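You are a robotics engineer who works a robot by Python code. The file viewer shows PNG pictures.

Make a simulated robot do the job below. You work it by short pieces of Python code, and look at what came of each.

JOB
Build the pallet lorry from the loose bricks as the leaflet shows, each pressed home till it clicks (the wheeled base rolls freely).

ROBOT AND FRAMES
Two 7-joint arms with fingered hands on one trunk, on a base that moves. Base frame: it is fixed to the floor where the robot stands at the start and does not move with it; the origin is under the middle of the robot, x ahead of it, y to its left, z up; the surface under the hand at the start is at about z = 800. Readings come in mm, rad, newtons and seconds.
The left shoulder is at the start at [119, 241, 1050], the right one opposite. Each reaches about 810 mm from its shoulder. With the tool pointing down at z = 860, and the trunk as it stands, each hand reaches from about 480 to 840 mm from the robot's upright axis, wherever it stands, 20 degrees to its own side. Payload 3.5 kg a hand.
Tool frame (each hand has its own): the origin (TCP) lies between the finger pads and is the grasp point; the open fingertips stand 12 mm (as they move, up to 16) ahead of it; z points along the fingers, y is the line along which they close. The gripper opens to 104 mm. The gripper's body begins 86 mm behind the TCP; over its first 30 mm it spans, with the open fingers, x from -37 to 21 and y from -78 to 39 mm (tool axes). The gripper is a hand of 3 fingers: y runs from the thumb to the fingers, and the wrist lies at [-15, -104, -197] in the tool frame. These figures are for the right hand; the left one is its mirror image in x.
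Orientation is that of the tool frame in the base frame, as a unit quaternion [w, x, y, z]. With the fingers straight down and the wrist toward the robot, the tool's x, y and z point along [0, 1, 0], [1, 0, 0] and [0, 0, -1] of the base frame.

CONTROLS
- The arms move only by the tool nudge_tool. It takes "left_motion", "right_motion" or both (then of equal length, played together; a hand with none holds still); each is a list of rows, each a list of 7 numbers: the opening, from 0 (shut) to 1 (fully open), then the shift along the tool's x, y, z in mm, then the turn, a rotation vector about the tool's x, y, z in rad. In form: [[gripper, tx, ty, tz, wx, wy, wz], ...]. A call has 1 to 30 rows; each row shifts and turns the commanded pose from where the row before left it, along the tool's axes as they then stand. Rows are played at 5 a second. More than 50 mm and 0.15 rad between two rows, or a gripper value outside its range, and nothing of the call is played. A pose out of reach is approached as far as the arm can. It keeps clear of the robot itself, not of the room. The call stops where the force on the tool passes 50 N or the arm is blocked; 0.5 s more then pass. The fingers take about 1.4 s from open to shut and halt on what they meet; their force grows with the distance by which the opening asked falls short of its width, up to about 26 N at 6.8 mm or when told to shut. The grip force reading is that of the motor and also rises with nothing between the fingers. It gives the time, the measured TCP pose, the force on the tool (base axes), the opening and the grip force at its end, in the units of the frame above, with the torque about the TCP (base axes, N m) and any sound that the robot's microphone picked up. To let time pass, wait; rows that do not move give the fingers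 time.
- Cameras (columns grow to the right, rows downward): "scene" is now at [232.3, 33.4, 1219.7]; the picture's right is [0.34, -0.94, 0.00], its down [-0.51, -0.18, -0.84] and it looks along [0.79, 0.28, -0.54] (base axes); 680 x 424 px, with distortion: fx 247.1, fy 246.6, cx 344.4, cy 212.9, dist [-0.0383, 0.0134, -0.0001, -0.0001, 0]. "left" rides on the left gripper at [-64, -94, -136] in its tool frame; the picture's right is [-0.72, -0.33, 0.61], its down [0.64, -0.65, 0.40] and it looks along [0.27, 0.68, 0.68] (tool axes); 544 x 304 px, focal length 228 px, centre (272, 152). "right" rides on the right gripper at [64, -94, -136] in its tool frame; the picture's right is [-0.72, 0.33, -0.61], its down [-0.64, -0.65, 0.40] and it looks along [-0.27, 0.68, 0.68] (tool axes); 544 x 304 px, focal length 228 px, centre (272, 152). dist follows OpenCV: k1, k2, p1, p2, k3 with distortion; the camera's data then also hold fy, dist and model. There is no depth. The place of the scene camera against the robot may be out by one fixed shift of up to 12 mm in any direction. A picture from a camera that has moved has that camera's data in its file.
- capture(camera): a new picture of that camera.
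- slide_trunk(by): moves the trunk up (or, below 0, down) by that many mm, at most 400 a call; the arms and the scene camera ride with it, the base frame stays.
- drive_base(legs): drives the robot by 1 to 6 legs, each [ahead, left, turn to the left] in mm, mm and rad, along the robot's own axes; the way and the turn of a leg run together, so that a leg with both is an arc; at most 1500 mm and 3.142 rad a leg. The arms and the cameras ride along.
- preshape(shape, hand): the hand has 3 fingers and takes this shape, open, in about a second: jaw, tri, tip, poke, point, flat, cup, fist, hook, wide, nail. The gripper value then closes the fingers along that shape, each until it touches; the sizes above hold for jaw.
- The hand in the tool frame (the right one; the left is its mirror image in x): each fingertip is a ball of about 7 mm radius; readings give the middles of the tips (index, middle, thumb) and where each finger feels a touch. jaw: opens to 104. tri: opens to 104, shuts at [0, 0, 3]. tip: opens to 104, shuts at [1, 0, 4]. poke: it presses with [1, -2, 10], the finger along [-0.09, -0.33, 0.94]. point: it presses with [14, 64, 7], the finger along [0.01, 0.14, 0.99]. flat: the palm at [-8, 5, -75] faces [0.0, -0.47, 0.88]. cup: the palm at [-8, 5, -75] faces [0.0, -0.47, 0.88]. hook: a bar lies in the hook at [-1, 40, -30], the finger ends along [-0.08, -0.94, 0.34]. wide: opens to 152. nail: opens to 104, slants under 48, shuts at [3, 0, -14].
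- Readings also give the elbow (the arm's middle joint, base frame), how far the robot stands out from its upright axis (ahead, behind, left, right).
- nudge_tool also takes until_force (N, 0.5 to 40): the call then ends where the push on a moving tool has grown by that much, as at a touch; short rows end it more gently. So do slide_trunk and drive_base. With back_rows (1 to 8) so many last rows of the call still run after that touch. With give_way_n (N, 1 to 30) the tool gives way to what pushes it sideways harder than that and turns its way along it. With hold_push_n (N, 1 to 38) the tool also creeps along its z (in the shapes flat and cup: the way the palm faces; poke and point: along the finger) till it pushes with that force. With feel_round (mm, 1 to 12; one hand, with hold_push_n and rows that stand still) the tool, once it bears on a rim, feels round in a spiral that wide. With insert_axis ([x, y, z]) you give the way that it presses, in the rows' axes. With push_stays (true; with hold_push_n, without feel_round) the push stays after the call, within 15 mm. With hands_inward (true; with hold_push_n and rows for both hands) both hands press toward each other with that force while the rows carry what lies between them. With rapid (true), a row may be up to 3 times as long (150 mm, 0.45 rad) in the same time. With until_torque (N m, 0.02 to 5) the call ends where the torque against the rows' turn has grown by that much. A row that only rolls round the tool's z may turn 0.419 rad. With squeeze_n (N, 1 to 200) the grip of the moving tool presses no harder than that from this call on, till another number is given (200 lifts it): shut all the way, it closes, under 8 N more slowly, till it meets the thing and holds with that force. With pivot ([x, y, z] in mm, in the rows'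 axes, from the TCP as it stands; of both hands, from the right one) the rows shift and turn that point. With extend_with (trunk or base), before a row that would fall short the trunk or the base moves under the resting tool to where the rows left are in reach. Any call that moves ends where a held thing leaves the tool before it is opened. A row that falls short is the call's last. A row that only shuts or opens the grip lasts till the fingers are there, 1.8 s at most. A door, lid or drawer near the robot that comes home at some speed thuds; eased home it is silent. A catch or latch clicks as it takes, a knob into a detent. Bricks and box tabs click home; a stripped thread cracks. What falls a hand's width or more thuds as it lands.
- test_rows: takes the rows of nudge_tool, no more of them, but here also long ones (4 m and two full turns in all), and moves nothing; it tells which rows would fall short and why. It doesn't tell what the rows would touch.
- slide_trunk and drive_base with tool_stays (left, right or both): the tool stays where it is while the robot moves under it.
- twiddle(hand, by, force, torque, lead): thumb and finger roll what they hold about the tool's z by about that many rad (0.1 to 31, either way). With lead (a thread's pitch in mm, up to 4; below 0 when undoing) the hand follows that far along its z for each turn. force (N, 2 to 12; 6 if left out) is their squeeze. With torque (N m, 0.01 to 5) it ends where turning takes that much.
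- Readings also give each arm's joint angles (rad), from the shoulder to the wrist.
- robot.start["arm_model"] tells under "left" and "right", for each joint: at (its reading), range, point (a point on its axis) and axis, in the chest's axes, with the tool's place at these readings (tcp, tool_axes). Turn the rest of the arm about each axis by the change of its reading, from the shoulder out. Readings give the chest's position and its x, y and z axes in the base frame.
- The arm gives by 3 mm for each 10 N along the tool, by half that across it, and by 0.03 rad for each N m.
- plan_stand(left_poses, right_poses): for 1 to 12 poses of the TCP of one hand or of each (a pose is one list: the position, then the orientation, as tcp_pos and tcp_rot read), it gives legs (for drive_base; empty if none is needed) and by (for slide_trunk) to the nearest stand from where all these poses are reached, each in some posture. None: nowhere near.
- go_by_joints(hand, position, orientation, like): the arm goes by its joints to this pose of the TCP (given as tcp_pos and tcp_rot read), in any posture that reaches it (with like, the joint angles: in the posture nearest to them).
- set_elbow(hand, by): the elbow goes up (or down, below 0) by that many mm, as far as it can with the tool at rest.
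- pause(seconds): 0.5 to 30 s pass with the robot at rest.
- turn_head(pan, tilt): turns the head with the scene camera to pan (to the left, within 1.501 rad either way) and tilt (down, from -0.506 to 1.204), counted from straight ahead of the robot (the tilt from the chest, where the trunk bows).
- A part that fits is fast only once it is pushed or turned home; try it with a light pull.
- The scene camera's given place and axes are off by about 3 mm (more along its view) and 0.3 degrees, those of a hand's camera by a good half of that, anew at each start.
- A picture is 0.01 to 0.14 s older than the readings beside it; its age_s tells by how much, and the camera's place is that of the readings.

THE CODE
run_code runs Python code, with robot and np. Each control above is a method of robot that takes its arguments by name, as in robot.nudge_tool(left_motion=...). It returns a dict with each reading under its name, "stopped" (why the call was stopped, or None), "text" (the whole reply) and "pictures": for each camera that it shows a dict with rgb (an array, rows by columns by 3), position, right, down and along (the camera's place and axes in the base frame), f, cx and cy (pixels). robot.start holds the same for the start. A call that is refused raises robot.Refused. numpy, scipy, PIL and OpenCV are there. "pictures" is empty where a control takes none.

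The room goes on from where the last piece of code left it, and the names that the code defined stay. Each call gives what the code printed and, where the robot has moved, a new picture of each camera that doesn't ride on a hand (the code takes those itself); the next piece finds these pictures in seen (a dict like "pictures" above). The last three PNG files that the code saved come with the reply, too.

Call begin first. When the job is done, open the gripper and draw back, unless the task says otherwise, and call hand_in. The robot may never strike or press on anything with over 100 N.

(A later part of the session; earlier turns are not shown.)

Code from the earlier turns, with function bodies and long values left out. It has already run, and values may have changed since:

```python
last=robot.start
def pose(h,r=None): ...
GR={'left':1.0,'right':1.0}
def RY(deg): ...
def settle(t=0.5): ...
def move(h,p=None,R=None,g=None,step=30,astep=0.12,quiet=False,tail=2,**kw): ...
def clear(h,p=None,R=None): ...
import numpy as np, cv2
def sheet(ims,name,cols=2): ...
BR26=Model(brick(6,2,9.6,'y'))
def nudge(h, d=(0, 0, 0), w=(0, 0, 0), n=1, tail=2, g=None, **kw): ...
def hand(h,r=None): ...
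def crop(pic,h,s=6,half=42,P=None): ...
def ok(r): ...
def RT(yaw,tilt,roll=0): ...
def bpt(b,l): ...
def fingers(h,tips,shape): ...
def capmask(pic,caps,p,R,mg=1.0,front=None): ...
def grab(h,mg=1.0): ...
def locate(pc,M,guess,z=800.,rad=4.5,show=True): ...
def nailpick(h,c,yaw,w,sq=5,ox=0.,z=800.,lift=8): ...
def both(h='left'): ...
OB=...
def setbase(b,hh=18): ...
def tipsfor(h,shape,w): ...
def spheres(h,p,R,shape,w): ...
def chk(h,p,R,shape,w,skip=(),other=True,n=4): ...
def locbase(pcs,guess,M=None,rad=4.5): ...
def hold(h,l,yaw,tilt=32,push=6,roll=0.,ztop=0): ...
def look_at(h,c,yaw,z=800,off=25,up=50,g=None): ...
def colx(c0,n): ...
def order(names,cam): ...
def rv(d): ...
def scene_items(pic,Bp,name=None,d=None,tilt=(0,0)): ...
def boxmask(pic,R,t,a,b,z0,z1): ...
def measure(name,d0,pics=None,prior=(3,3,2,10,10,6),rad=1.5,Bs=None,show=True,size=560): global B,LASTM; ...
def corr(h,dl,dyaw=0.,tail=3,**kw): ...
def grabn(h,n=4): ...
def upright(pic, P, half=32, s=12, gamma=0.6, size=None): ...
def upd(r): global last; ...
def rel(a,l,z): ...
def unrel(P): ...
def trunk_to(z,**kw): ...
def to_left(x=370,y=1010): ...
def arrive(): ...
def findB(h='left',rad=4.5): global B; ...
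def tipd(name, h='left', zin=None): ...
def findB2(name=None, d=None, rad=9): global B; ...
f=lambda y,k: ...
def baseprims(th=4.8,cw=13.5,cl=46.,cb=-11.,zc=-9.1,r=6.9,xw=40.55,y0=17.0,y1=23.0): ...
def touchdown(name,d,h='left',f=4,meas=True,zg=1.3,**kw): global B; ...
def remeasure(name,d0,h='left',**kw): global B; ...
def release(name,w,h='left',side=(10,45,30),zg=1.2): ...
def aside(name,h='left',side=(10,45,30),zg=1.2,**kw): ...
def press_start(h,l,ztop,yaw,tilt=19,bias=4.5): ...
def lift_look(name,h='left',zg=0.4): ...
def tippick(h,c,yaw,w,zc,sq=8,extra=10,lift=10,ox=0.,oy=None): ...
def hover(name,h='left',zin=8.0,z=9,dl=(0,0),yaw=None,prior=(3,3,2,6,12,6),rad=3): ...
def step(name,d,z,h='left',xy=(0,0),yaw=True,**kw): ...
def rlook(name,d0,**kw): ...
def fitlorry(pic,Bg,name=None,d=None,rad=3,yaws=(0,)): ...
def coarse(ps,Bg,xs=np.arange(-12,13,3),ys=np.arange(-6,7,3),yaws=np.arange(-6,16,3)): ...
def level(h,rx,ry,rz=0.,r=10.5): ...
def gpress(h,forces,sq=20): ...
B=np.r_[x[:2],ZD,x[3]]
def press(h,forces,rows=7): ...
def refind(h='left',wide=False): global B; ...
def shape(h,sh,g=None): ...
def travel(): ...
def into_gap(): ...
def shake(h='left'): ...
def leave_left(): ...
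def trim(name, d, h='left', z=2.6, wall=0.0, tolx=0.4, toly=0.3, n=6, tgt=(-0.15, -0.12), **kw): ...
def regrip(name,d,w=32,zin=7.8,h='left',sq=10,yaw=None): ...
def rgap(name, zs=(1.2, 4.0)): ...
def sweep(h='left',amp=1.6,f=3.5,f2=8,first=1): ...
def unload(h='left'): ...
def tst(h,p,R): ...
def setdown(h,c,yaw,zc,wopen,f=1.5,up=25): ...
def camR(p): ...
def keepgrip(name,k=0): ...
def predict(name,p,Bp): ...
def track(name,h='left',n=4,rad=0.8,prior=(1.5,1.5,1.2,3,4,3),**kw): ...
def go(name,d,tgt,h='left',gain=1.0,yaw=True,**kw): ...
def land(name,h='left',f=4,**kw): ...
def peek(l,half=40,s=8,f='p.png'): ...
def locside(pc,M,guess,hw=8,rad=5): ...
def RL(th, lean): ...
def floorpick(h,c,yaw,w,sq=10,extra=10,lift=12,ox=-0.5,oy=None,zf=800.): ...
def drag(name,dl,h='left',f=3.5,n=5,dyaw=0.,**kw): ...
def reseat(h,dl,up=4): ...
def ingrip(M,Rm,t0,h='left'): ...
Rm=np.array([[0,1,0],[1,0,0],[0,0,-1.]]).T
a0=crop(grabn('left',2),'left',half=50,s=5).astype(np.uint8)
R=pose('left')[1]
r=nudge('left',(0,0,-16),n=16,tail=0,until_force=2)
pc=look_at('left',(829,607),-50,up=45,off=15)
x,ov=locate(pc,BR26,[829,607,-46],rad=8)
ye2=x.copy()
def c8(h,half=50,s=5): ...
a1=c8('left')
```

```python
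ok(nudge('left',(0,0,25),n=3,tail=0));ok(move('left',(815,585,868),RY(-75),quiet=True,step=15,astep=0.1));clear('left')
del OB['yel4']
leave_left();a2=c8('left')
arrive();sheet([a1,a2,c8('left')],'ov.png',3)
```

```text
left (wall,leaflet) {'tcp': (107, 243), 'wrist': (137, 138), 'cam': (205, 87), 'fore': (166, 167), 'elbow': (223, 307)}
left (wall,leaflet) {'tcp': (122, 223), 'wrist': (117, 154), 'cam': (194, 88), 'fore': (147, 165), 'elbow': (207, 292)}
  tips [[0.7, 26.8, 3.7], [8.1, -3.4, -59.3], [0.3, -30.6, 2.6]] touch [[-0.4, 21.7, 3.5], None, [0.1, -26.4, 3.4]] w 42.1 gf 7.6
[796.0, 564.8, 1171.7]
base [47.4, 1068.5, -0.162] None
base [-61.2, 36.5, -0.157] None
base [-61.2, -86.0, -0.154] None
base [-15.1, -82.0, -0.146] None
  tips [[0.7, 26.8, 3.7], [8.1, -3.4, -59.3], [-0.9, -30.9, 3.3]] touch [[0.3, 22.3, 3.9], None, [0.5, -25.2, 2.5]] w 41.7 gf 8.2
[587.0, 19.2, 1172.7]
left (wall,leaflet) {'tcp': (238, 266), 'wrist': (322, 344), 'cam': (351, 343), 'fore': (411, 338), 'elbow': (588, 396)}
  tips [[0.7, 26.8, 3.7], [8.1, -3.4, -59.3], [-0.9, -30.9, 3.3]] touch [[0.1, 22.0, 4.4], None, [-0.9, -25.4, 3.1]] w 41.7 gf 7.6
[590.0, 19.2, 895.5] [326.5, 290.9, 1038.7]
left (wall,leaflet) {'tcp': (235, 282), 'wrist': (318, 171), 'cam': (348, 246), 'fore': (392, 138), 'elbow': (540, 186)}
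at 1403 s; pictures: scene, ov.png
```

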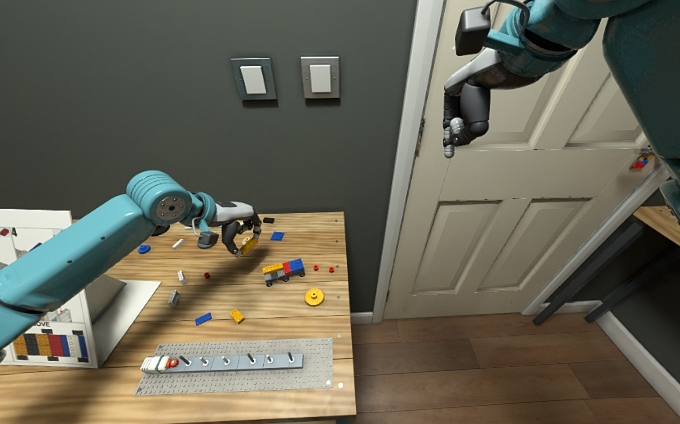

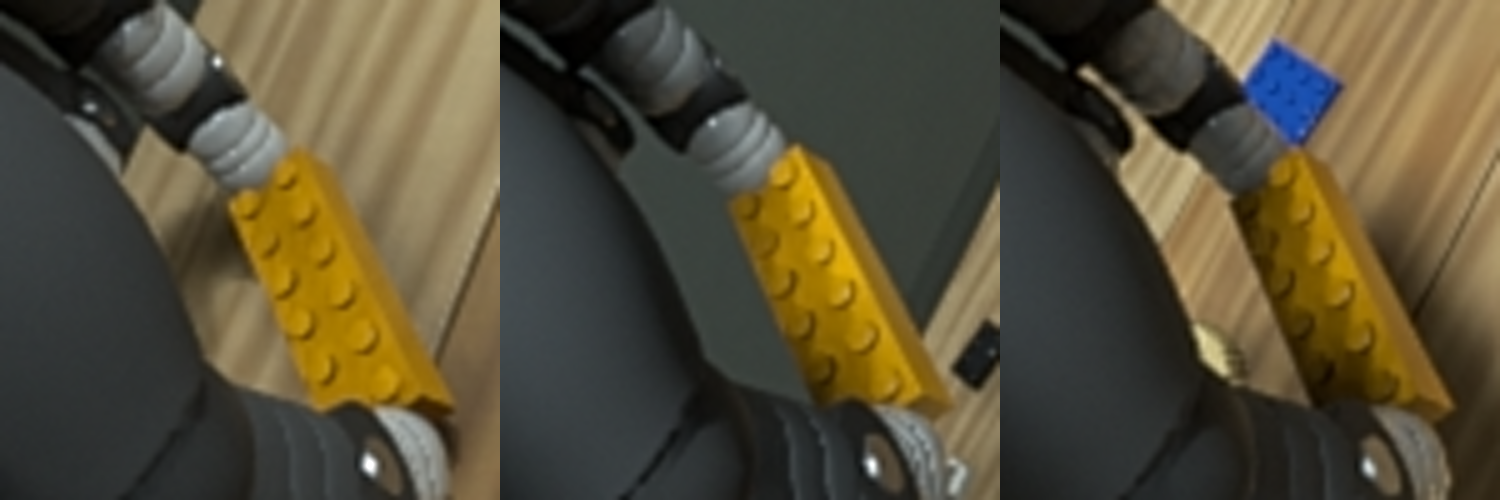

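```python
ok(move('left',(560,10,872),RY(-60),quiet=True,step=12,astep=0.1));clear('left');print(last['left_elbow'])
p_,x=refind('left')
Ro=RT(66,32);po=np.array([586,-132,852.])
ok(move('right',(520,-300,1000),RT(40,15),quiet=True));clear('right')
ok(move('right',po+[-15,-60,25],Ro,quiet=True));chk('right',po,Ro,'poke',0);ok(move('right',po,Ro,quiet=True,step=12))
print(last['right_elbow'])
d=hover('yelA',zin=8.6,z=15,dl=(2,2),yaw=B[3]-180);keepgrip('yelA');clear('left')
```

```text
left (wall,leaflet) {'tcp': (263, 291), 'wrist': (317, 158), 'cam': (372, 222), 'fore': (394, 127), 'elbow': (548, 187)}
[319.1, 295.9, 1026.3]
lorry [557.84 -51.18 815.73  98.45] [0.464]
right (wall,leaflet) {'tcp': (251, 567), 'wrist': (339, 691), 'cam': (382, 619), 'fore': (401, 756), 'elbow': (526, 900)}
chk right [(31.5, 'base'), (36.3, 'bush1'), (41.9, 'wheels'), (45.7, 'bush2')]
[256.3, -402.4, 984.0]
chk left [(50.7, 'otherhand'), (62.5, 'ygear'), (68.1, 'bush1'), (78.1, 'y24')]
  tips [[0.7, 26.8, 3.7], [8.1, -3.4, -59.3], [-0.9, -30.9, 3.3]] touch [[-0.8, 22.8, 3.8], None, [-0.6, -24.9, 3.1]] w 41.7 gf 7.7
  lorry by left [558.18 -51.74 815.23  98.35] [0.09 0.13 0.17 0.08] [0.624]
  lorry by right [559.04 -48.08 815.49  98.55] [0.08 0.15 0.09 0.07] [0.55]
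  part yelA d [ 5.25  1.12 15.04  0.92 -0.32 -0.79] sd [0.09 0.06 0.07 0.42 0.28 0.17] [0.558, 0.51]
left (wall,leaflet) {'tcp': (271, 326), 'wrist': (289, 184), 'cam': (361, 219), 'fore': (369, 138), 'elbow': (527, 171)}
at 1412 s; pictures: scene, ov.png
```

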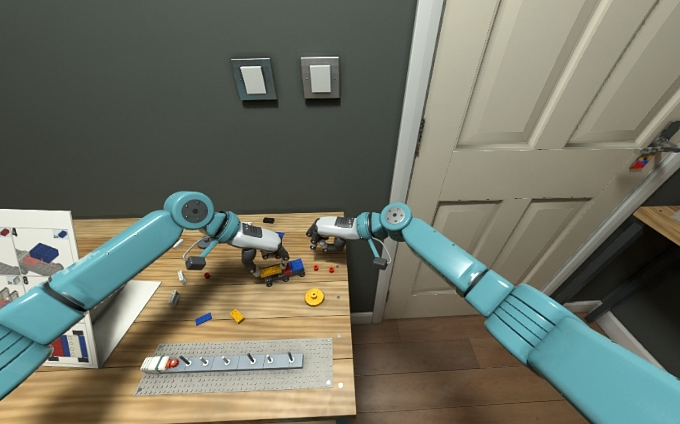

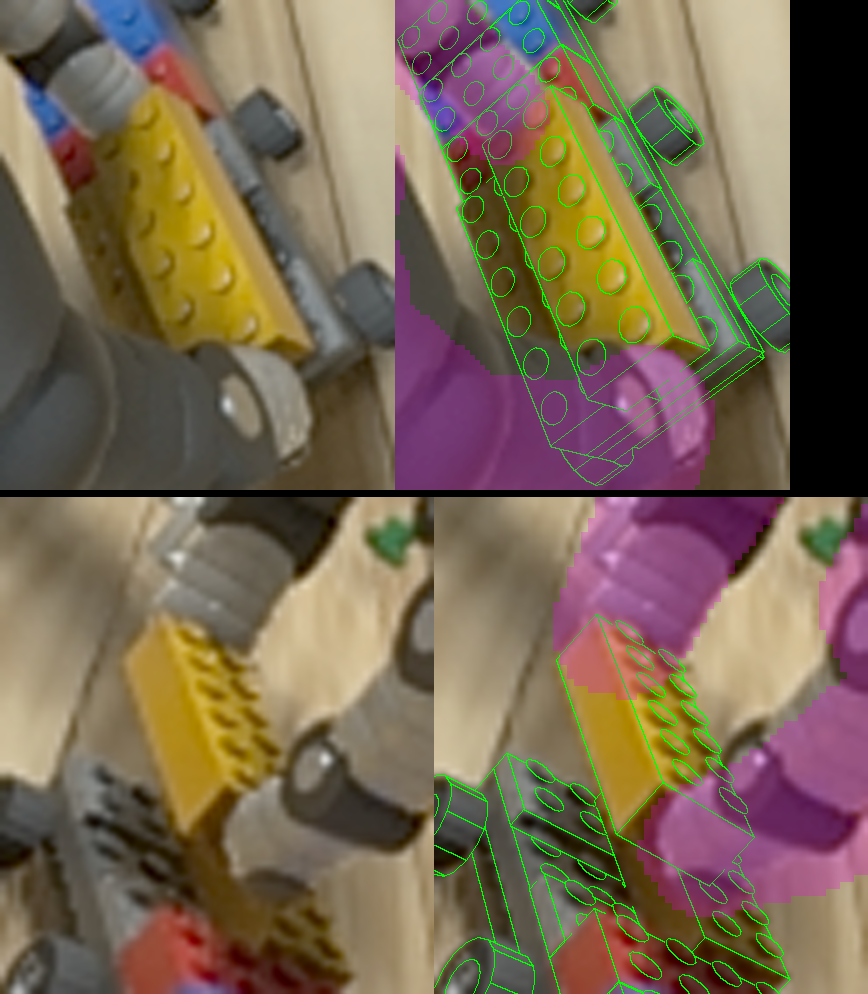

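```python
level('left',-0.5,7.3,0.7,r=8.6)
d=track('yelA',rad=1.2);keepgrip('yelA')
d=go('yelA',d,(1.6,1.0,9.0));keepgrip('yelA');hand('left')
```

```text
lorry by left [557.78 -51.52 815.69  98.54] [0.633]
  lorry by right [559.03 -48.35 815.75  98.49] [0.526]
  by grip [ 3.93  0.58 14.55  0.36  7.17 -0.4 ]
  part yelA d [ 4.05  0.85 14.76  1.    7.18 -0.65] sd [0.1  0.06 0.08 0.52 0.24 0.18] [0.603, 0.471]
[546.4, -26.6, 839.3] [-0.4, -0.7, 0.1] None
  lorry by left [557.29 -52.24 815.56  98.74] [0.662]
  lorry by right [559.21 -47.84 815.32  98.58] [0.522]
  by grip [ 1.61  0.41  9.67  0.97  7.18 -0.84]
  part yelA d [ 1.6   0.38  9.81  0.11  7.45 -1.15] sd [0.14 0.08 0.08 0.51 0.34 0.22] [0.622, 0.534]
  tips [[0.7, 26.8, 3.7], [8.1, -3.4, -59.3], [-0.9, -30.9, 3.3]] touch [[0.4, 23.1, 3.8], None, [-0.4, -24.8, 2.3]] w 41.7 gf 8.3
at 1415 s; pictures: scene, ov.png
```

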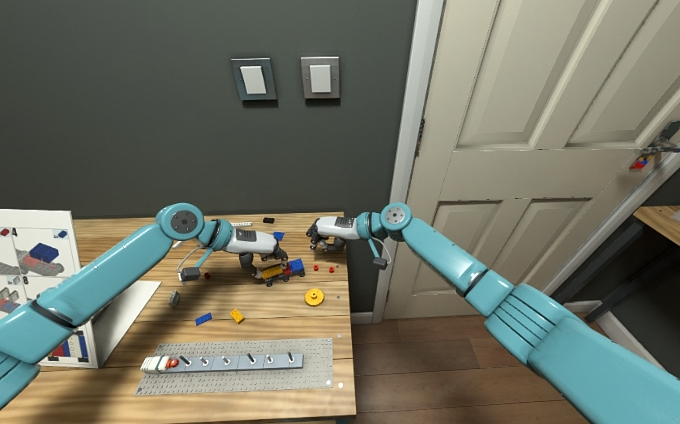

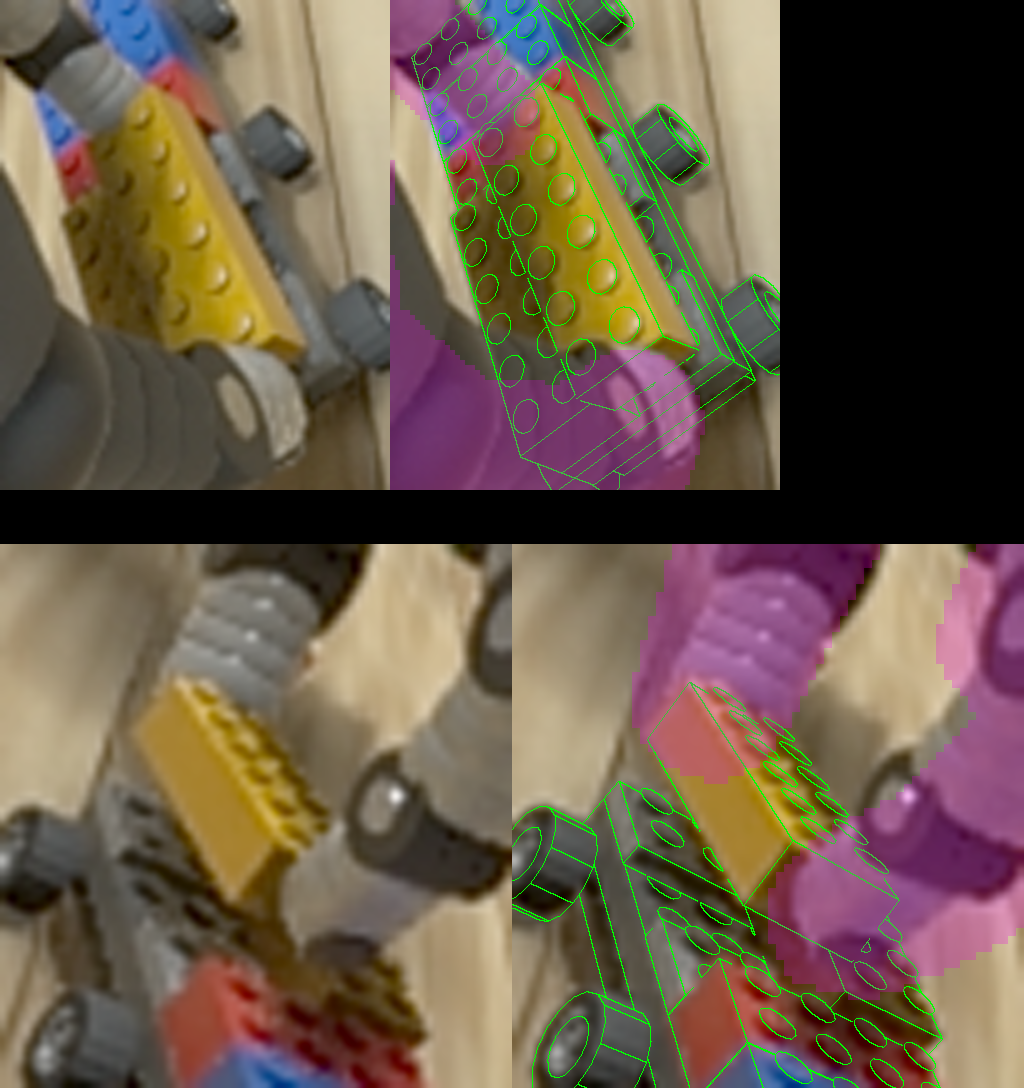

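```python
corr('left',(-0.2,0.4,-1.5),dyaw=1.0,n=2,tail=1,until_force=2)
r=nudge('left',(0,0,-5),n=10,tail=0,until_force=1.8);print(r['left_tcp_pos'],r['left_ft_force'],r['stopped']);settle();hand('left')
d=track('yelA',rad=1.2)
```

```text
[546.0, -26.0, 836.3] [-0.9, 0.8, 0.3] stopped in row 10 (left hand): the force on the tool changed by as much as was asked; the commanded pose now lies on the row's line, as far along as the tool got
  tips [[0.7, 26.8, 3.7], [8.1, -3.4, -59.3], [-0.9, -30.9, 3.3]] touch [[-0.8, 22.2, 4.0], None, [0.3, -24.7, 3.7]] w 41.7 gf 8.2
  lorry by left [558.28 -50.94 815.58  98.33] [0.68]
  lorry by right [559.1  -48.09 815.4   98.6 ] [0.526]
  by grip [1.97 1.7  4.95 0.02 7.28 0.63]
  part yelA d [ 2.01  1.55  4.96 -0.84  6.89  1.13] sd [0.12 0.07 0.08 0.46 0.31 0.2 ] [0.639, 0.564]
at 1419 s; pictures: scene, ov.png
```

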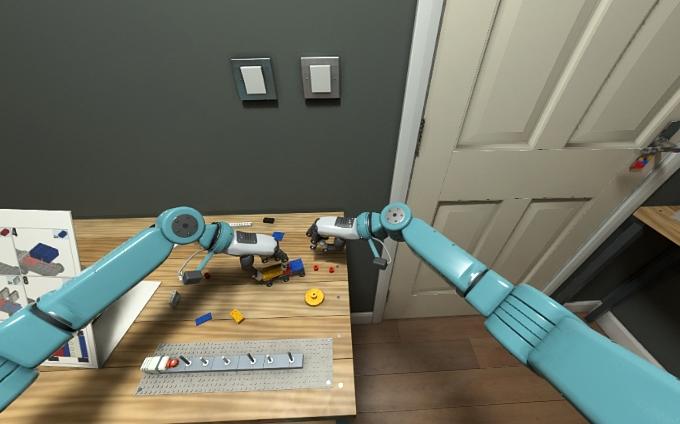

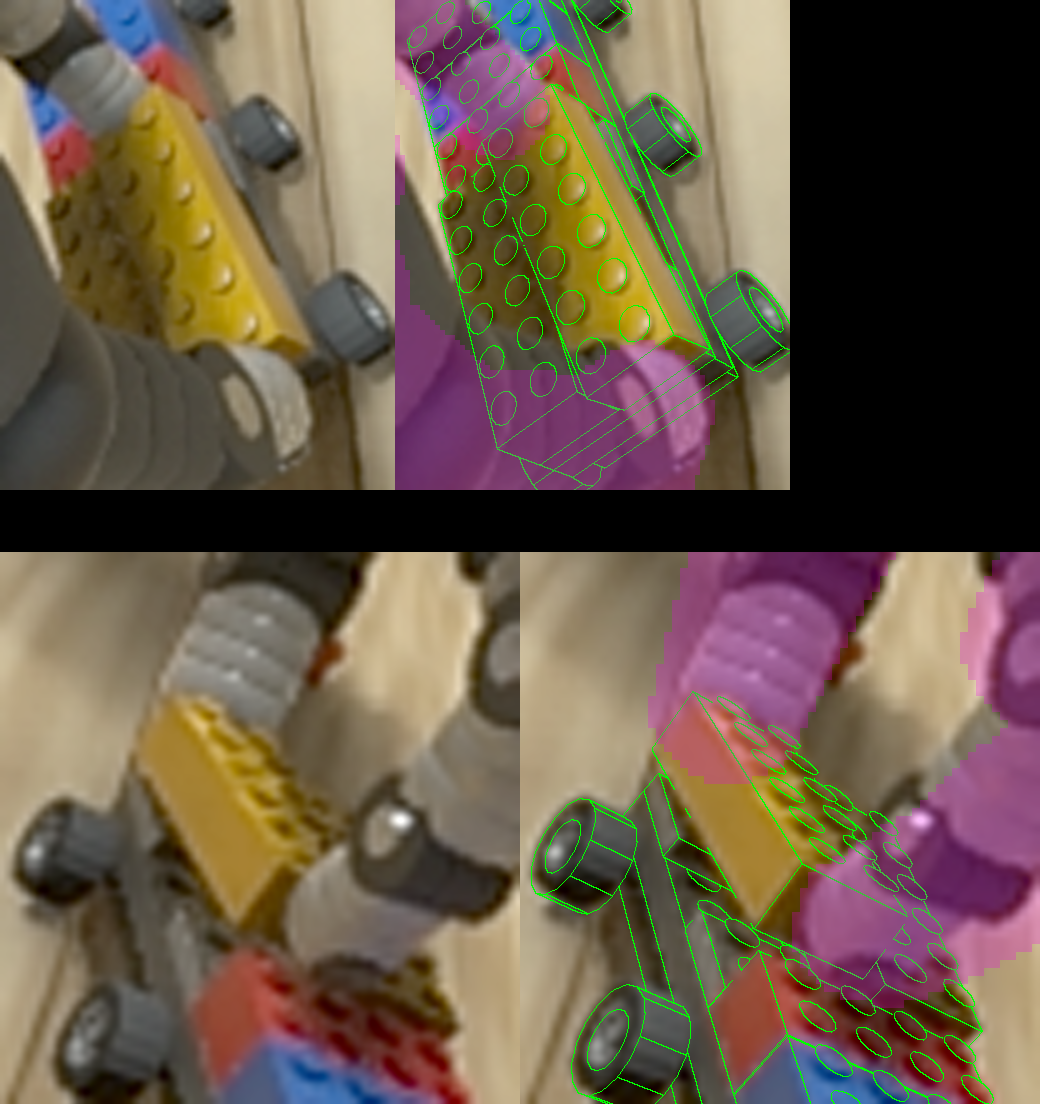

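```python
corr('left',(-0.8,-0.7,0.2),dyaw=-0.5,n=2,tail=2,until_force=2)
d=track('yelA',rad=1.0,show=False)
r=nudge('left',(0,0,0),g=55/104,tail=2);hand('left')
ok(nudge('left',(0,0,14),n=4,tail=0));ok(nudge('left',(0,0,16),n=2,tail=0))
d=aside('yelA',side=(10,50,32),zg=1.6,rad=2.5)
```

```text
lorry by left [559.31 -52.5  816.03  98.31] [0.673]
  lorry by right [559.1  -48.03 815.39  98.6 ] [0.517]
  by grip [ 2.86  2.01  5.73 -0.04  7.4   0.09]
  part yelA d [ 2.14  1.51  4.91 -0.84  7.27  0.44] sd [0.11 0.07 0.08 0.53 0.3  0.2 ] [0.641, 0.56]
  tips [[-0.5, 34.0, 3.8], [9.0, -3.9, -47.7], [0.2, -36.2, 4.0]] touch None w 55.2 gf 0.0
  lorry by left [559.31 -51.68 815.37  98.4 ] [0.03 0.01 0.06 0.02] [0.465]
  lorry by right [558.88 -48.67 815.75  98.5 ] [0.08 0.14 0.08 0.07] [0.501]
  part yelA d [ 2.81  0.94  1.73 -1.04 -0.33  1.37] sd [0.03 0.04 0.04 0.25 0.15 0.1 ] [0.528, 0.364]
at 1427 s; pictures: scene, ov.png
```

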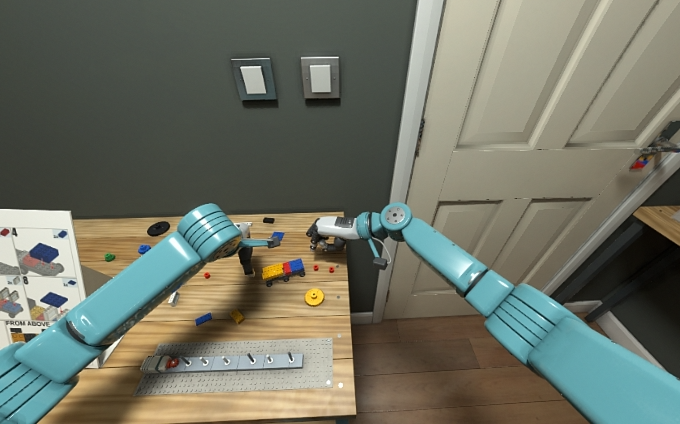

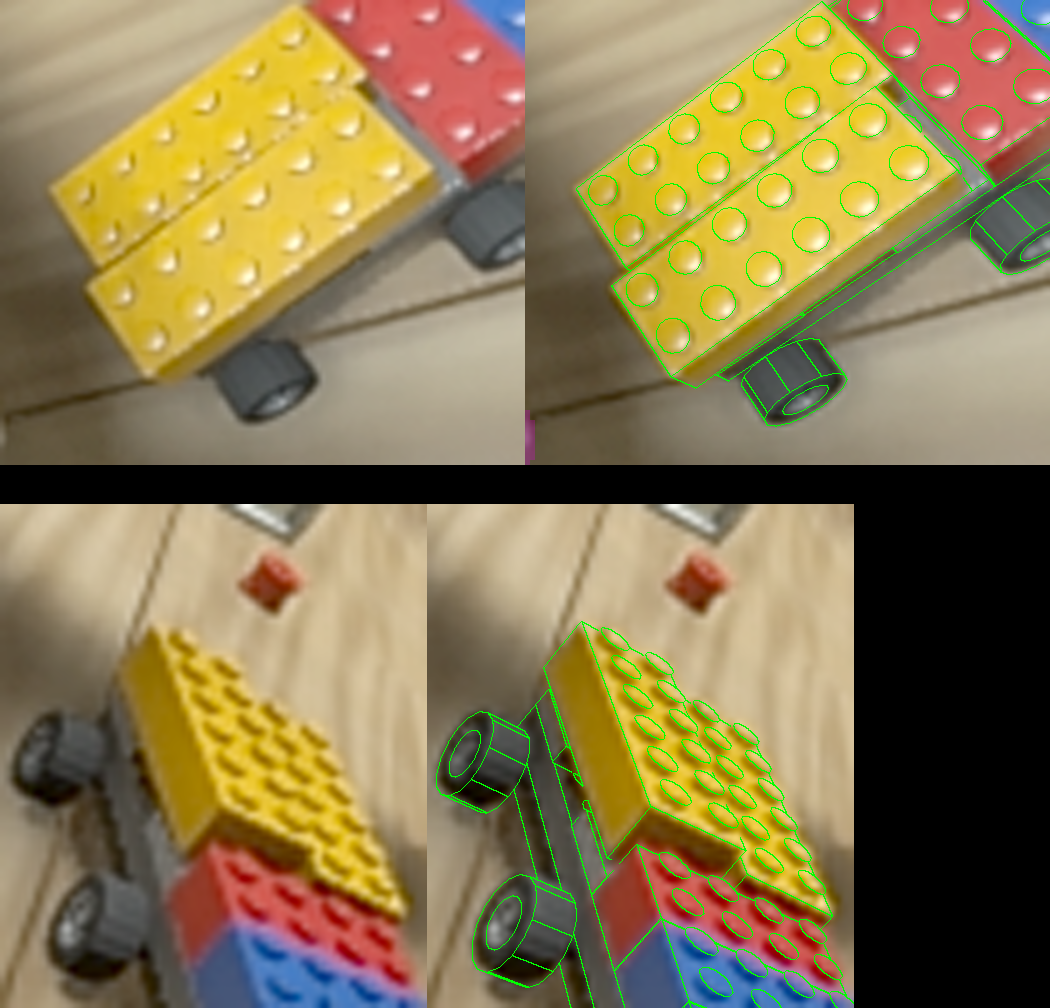

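```python
nudge('left',(0,0,0),g=12/104,tail=3);hand('left')
R=RY(B[3]-90);ti=np.array(last['left_fingertips'][0])+np.array([-1.5,2.2,0])
P=bpt(B,(48+2.8+7+4,9,10.5))-R@ti
chk('left',P,R,'tip',12)
ok(move('left',P+[0,0,25],R,quiet=True,step=15));ok(move('left',P+[0,0,8],R,quiet=True,step=8))
r=nudge('left',P-pose('left')[0],n=4,until_force=2.5);print(r['left_tcp_pos'],P,r['stopped'])
peek((40,8,10),35,10)
```

```text
tips [[-1.1, 12.4, 4.0], [8.4, -4.0, -47.4], [-0.5, -14.1, 3.0]] touch None w 9.4 gf 0.0
chk left [(11.7, 'base'), (13.9, 'wheels'), (53.4, 'y24'), (87.8, 'motor')]
[527.0, 8.4, 831.6] [526.55   8.58 830.8 ] None
at 1432 s; pictures: scene, p.png
```

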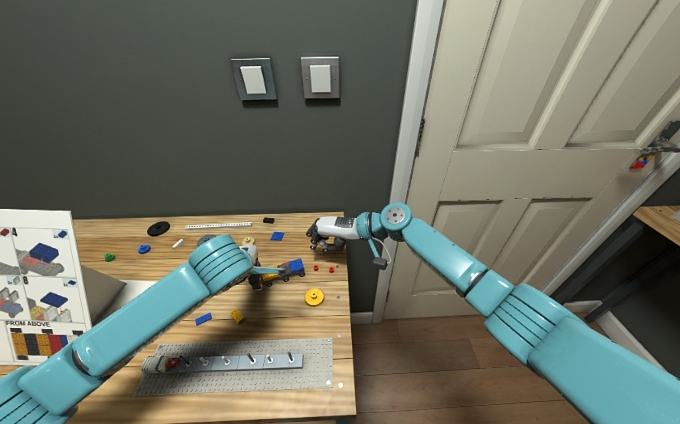

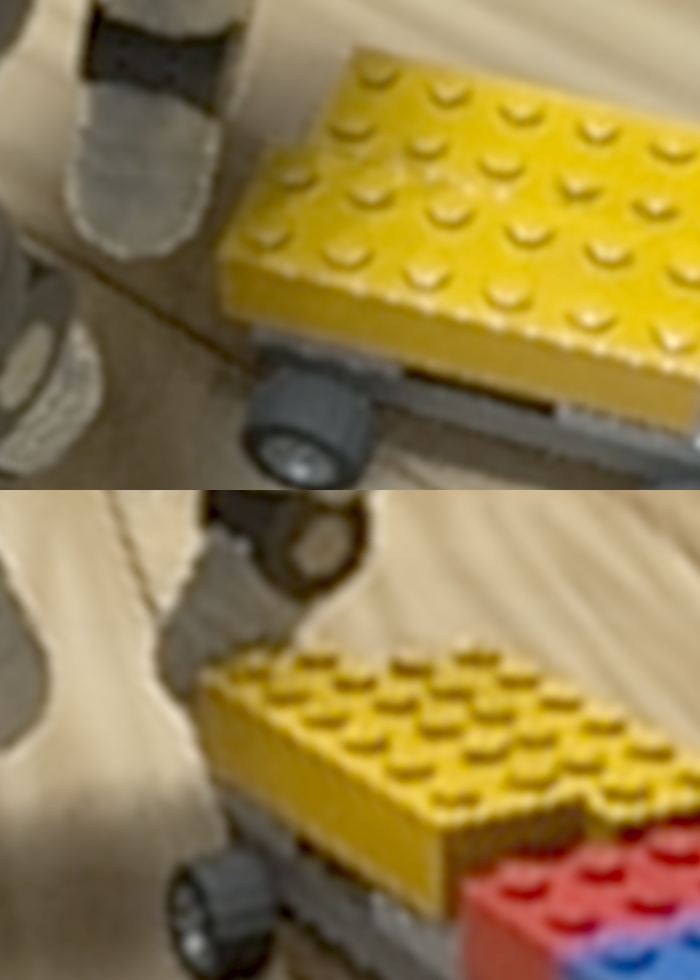

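```python
r=corr('left',(-7,0,0),n=14,until_force=2.5);print(r['left_tcp_pos'],r['stopped'])
B[:2]+=0
d=remeasure('yelA',[1.2,0.9,1.7,0,0,1],rad=2)
peek((30,8,10),35,10)
```

```text
[527.7, 1.5, 831.2] None
  lorry by left [559.84 -51.86 815.6   98.59] [0.05 0.02 0.06 0.04] [0.47]
  lorry by right [559.04 -48.22 815.47  98.65] [0.08 0.15 0.09 0.08] [0.506]
  part yelA d [ 0.85  1.16  1.93 -0.45 -0.74  1.57] sd [0.05 0.09 0.07 0.36 0.22 0.19] [0.576, 0.391]
at 1436 s; pictures: scene, ov.png, p.png
```

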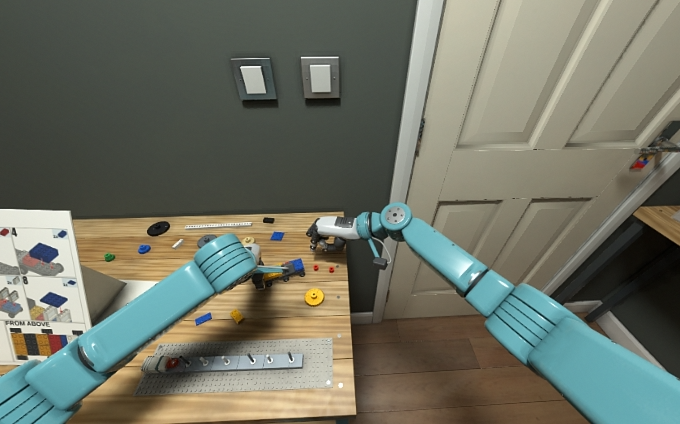

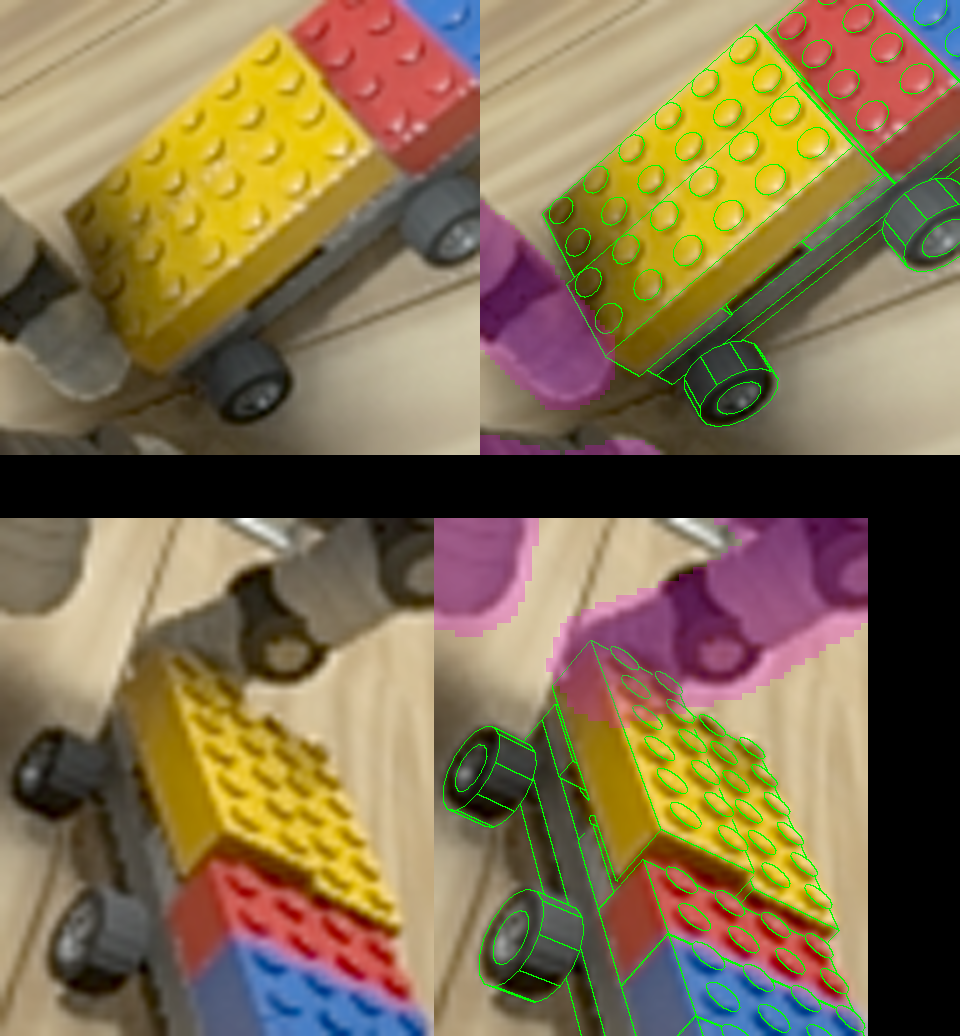

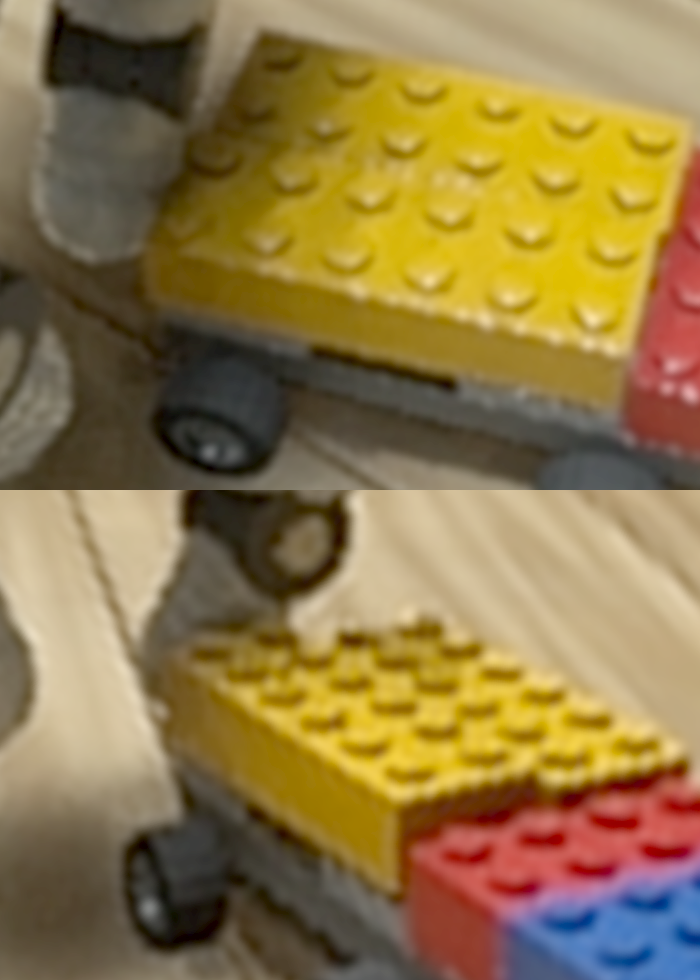

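```python
r=corr('left',(-2.6,0,0),n=6,until_force=2.5);print(r['left_tcp_pos'],r['stopped'])
d=remeasure('yelA',[0.1,1,1.7,0,0,1.3],rad=1.5)
ok(corr('left',(6,0,0),n=2,tail=0));ok(nudge('left',(0,0,25),n=3,tail=0))
R=RY(B[3]-90);P=bpt(B,(24,0.5,10.5+3.4))-R@np.array([-0.7,1.1,0])
ok(move('left',P+[0,0,25],R,g=44/104,quiet=True,tail=4))
ok(move('left',P+[0,0,12],R,quiet=True,step=8,tail=3));e=P+[0,0,12]-pose('left')[0]
r=nudge('left',np.array([0,0,-12])+e*0.5,n=6,until_force=2.5);print(r['left_tcp_pos'],P,r['stopped']);hand('left')
peek((24,0,10),40,9)
```

```text
[527.5, -0.4, 830.9] None
  lorry by left [560.22 -53.68 815.51  98.5 ] [0.07 0.02 0.08 0.04] [0.483]
  lorry by right [559.3  -51.06 815.56  98.69] [0.08 0.14 0.08 0.07] [0.497]
  part yelA d [ 0.22  1.41  1.98 -0.18 -1.09  2.12] sd [0.06 0.09 0.07 0.35 0.23 0.2 ] [0.588, 0.404]
[554.2, -29.1, 830.3] [554.99 -29.49 830.2 ] None
  tips [[-0.3, 29.0, 4.6], [8.4, -4.0, -47.4], [-0.5, -29.2, 2.1]] touch None w 39.8 gf 0.0
at 1444 s; pictures: scene, ov.png, p.png
```

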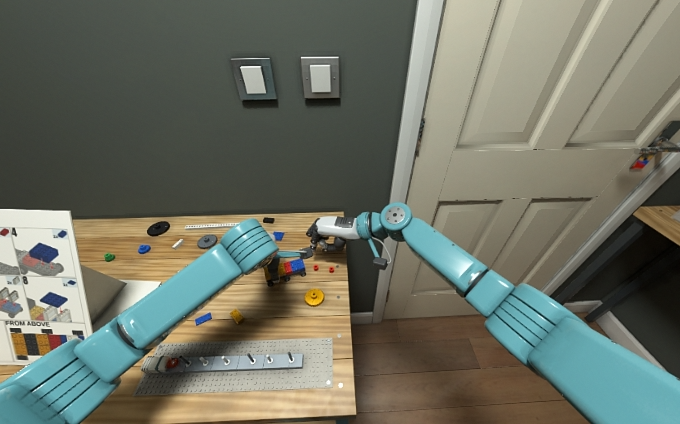

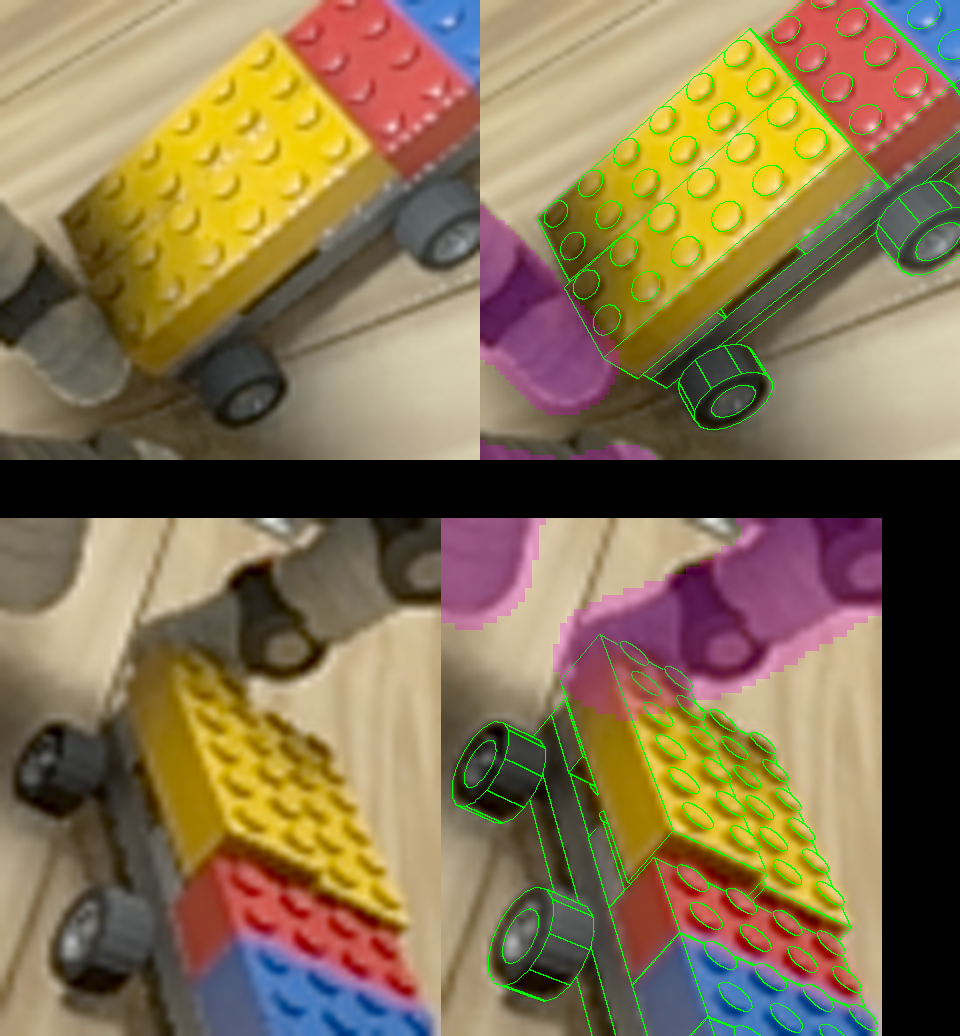

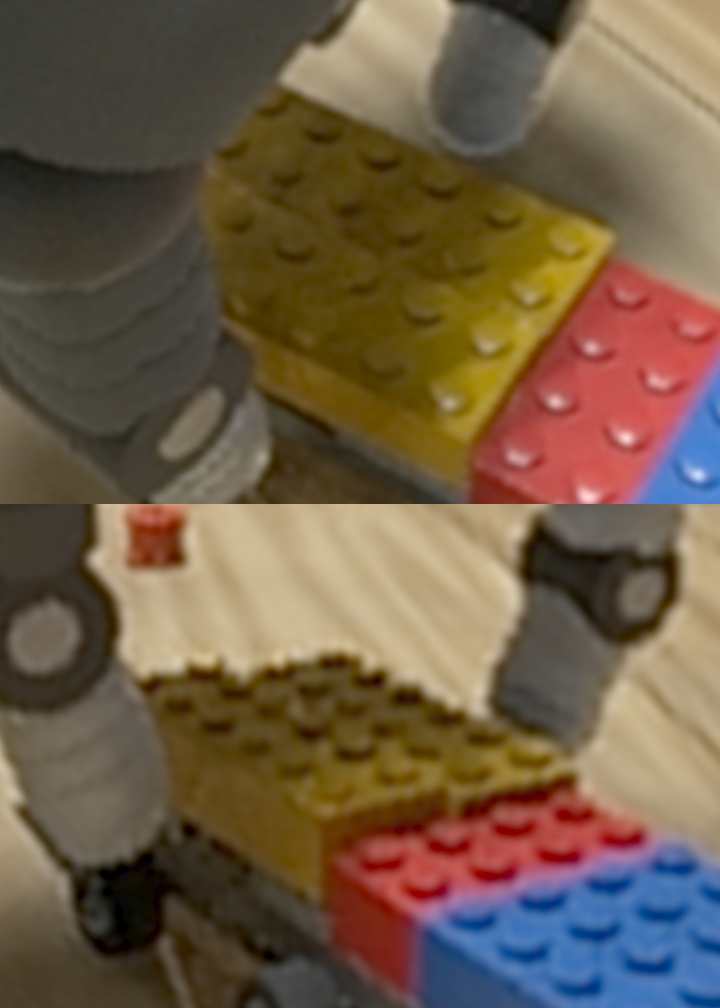

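```python
GR['left']=0.
r=upd(robot.nudge_tool(left_motion=[[0]*7]*3,squeeze_n=3));print(r['left_ft_force']);hand('left')
peek((24,0,10),40,9)
d=release('yelA',43,side=(10,50,32),zg=1.5)
```

```text
[1.1, -0.1, 0.4]
  tips [[0.3, 19.3, 3.4], [7.7, -4.1, -54.2], [0.0, -22.0, 2.8]] touch [[0.2, 15.1, 3.8], None, [-0.1, -16.2, 2.5]] w 25.4 gf 2.5
  tips [[0.0, 28.3, 4.3], [7.8, -3.7, -48.0], [-0.4, -30.4, 2.1]] touch None w 42.9 gf 0.1
  lorry by left [559.68 -54.38 815.29  98.38] [0.04 0.02 0.07 0.03] [0.47]
  lorry by right [558.68 -50.41 815.61  98.39] [0.07 0.14 0.08 0.07] [0.491]
  part yelA d [ 0.12 -0.25  1.71  0.51 -0.48  0.14] sd [0.03 0.05 0.05 0.26 0.15 0.11] [0.517, 0.353]
at 1456 s; pictures: scene, p.png, ov.png
```

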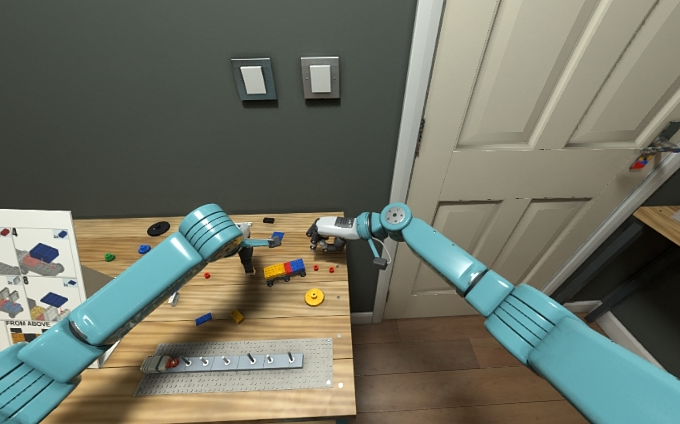

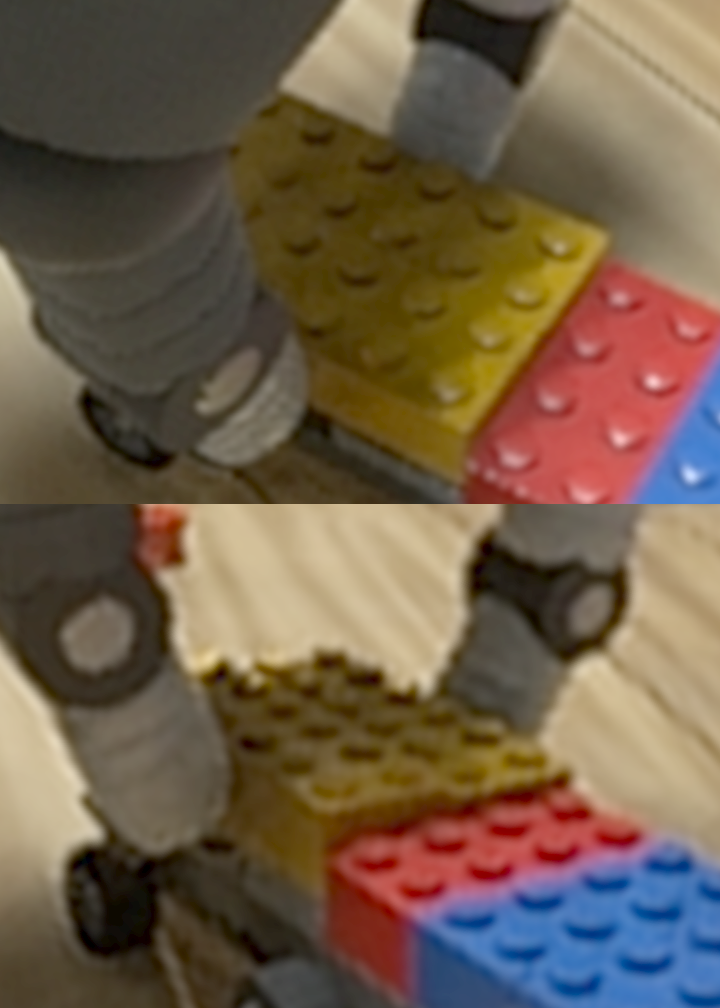

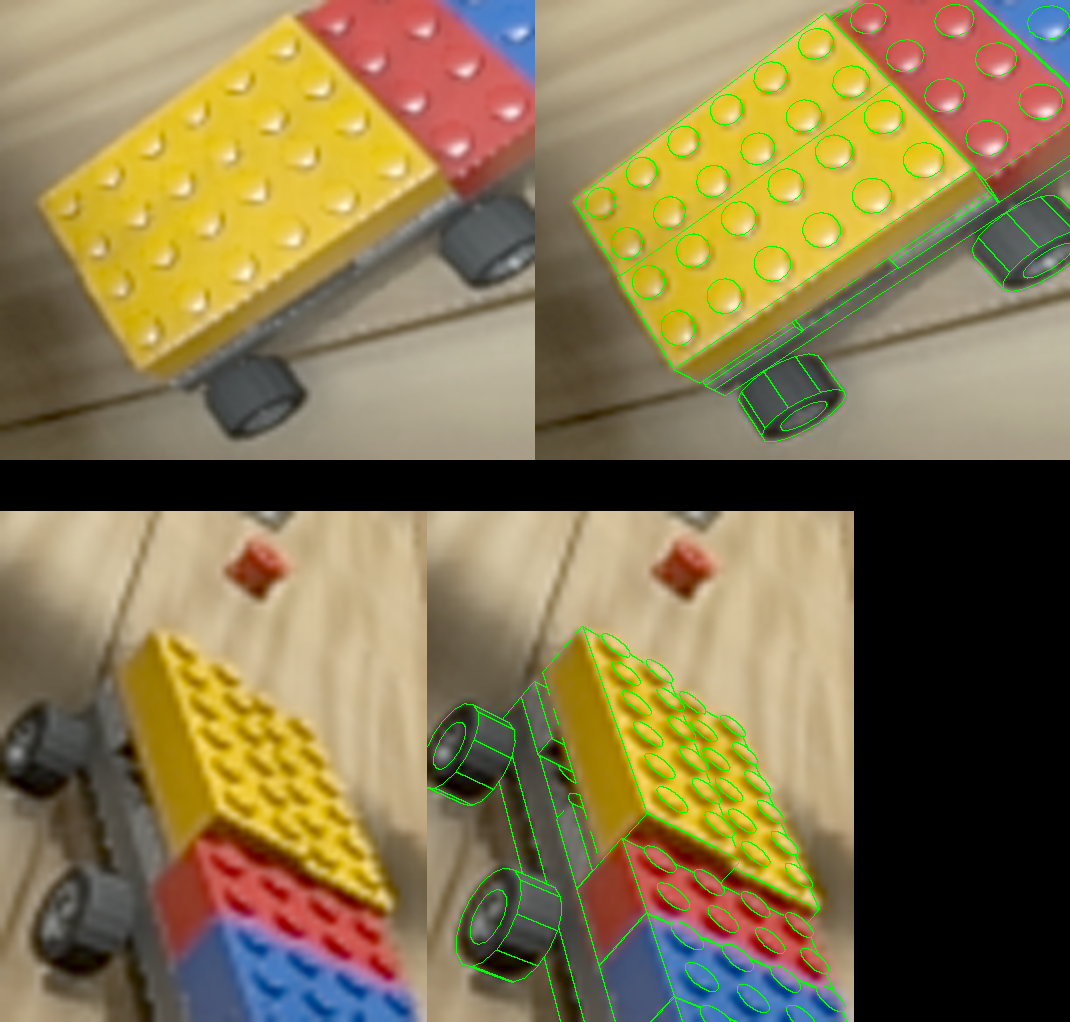

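```python
shape('left','poke');GR['left']=0.
ok(nudge('left',(0,0,0),g=0.,tail=3));hand('left')
press_start('left',(24,7.5),12.8+1.6+1.7,B[3]-90)
peek((24,8,12),35,10,'p0.png')
ck=press('left',[5,10,16,22,27],rows=5);print(ck)
peek((24,8,12),35,10)
d=lift_look('yelA',zg=0.8)
```

```text
tips [[-2.5, -1.1, 3.5], [9.2, -4.5, -47.1], [-5.6, -3.7, -41.5]] touch None w 0.3 gf 0.1
chk left [(59.1, 'ygear'), (79.9, 'motor'), (88.9, 'bush1'), (89.9, 'otherhand')]
touch [545.2, -30.7, 839.7] True
  tips [[-1.9, -1.4, 2.9], [9.2, -4.5, -47.1], [-5.6, -3.7, -41.5]] touch [[-2.5, -4.2, 7.9], None, None] w 0.3 gf 0.0
5 [545.5, -31.0, 837.9] [-0.4, -0.1, 4.2] [-1.6, 3.4, 4.0] None
10 [546.1, -31.4, 838.7] [0.5, 0.5, 9.5] [-2.0, 2.0, 3.2] None
16 [546.0, -31.5, 838.5] [0.2, -0.1, 17.9] [-2.0, 2.0, 3.2] None
22 [547.6, -30.4, 838.0] [-0.6, 0.4, 21.6] [-2.0, 2.0, 3.2] None
27 [547.2, -32.3, 836.6] [2.7, 0.4, 25.9] [-1.7, -1.6, 2.6] None
False
  lorry by left [559.74 -53.71 815.99  98.8 ] [0.04 0.01 0.07 0.03] [0.468]
  lorry by right [558.31 -51.23 815.97  98.81] [0.07 0.13 0.07 0.07] [0.489]
  part yelA d [ 0.22 -0.22  0.3  -0.58 -0.5   0.12] sd [0.04 0.04 0.05 0.22 0.16 0.1 ] [0.542, 0.39]
at 1474 s; pictures: scene, p0.png, p.png, ov.png
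```

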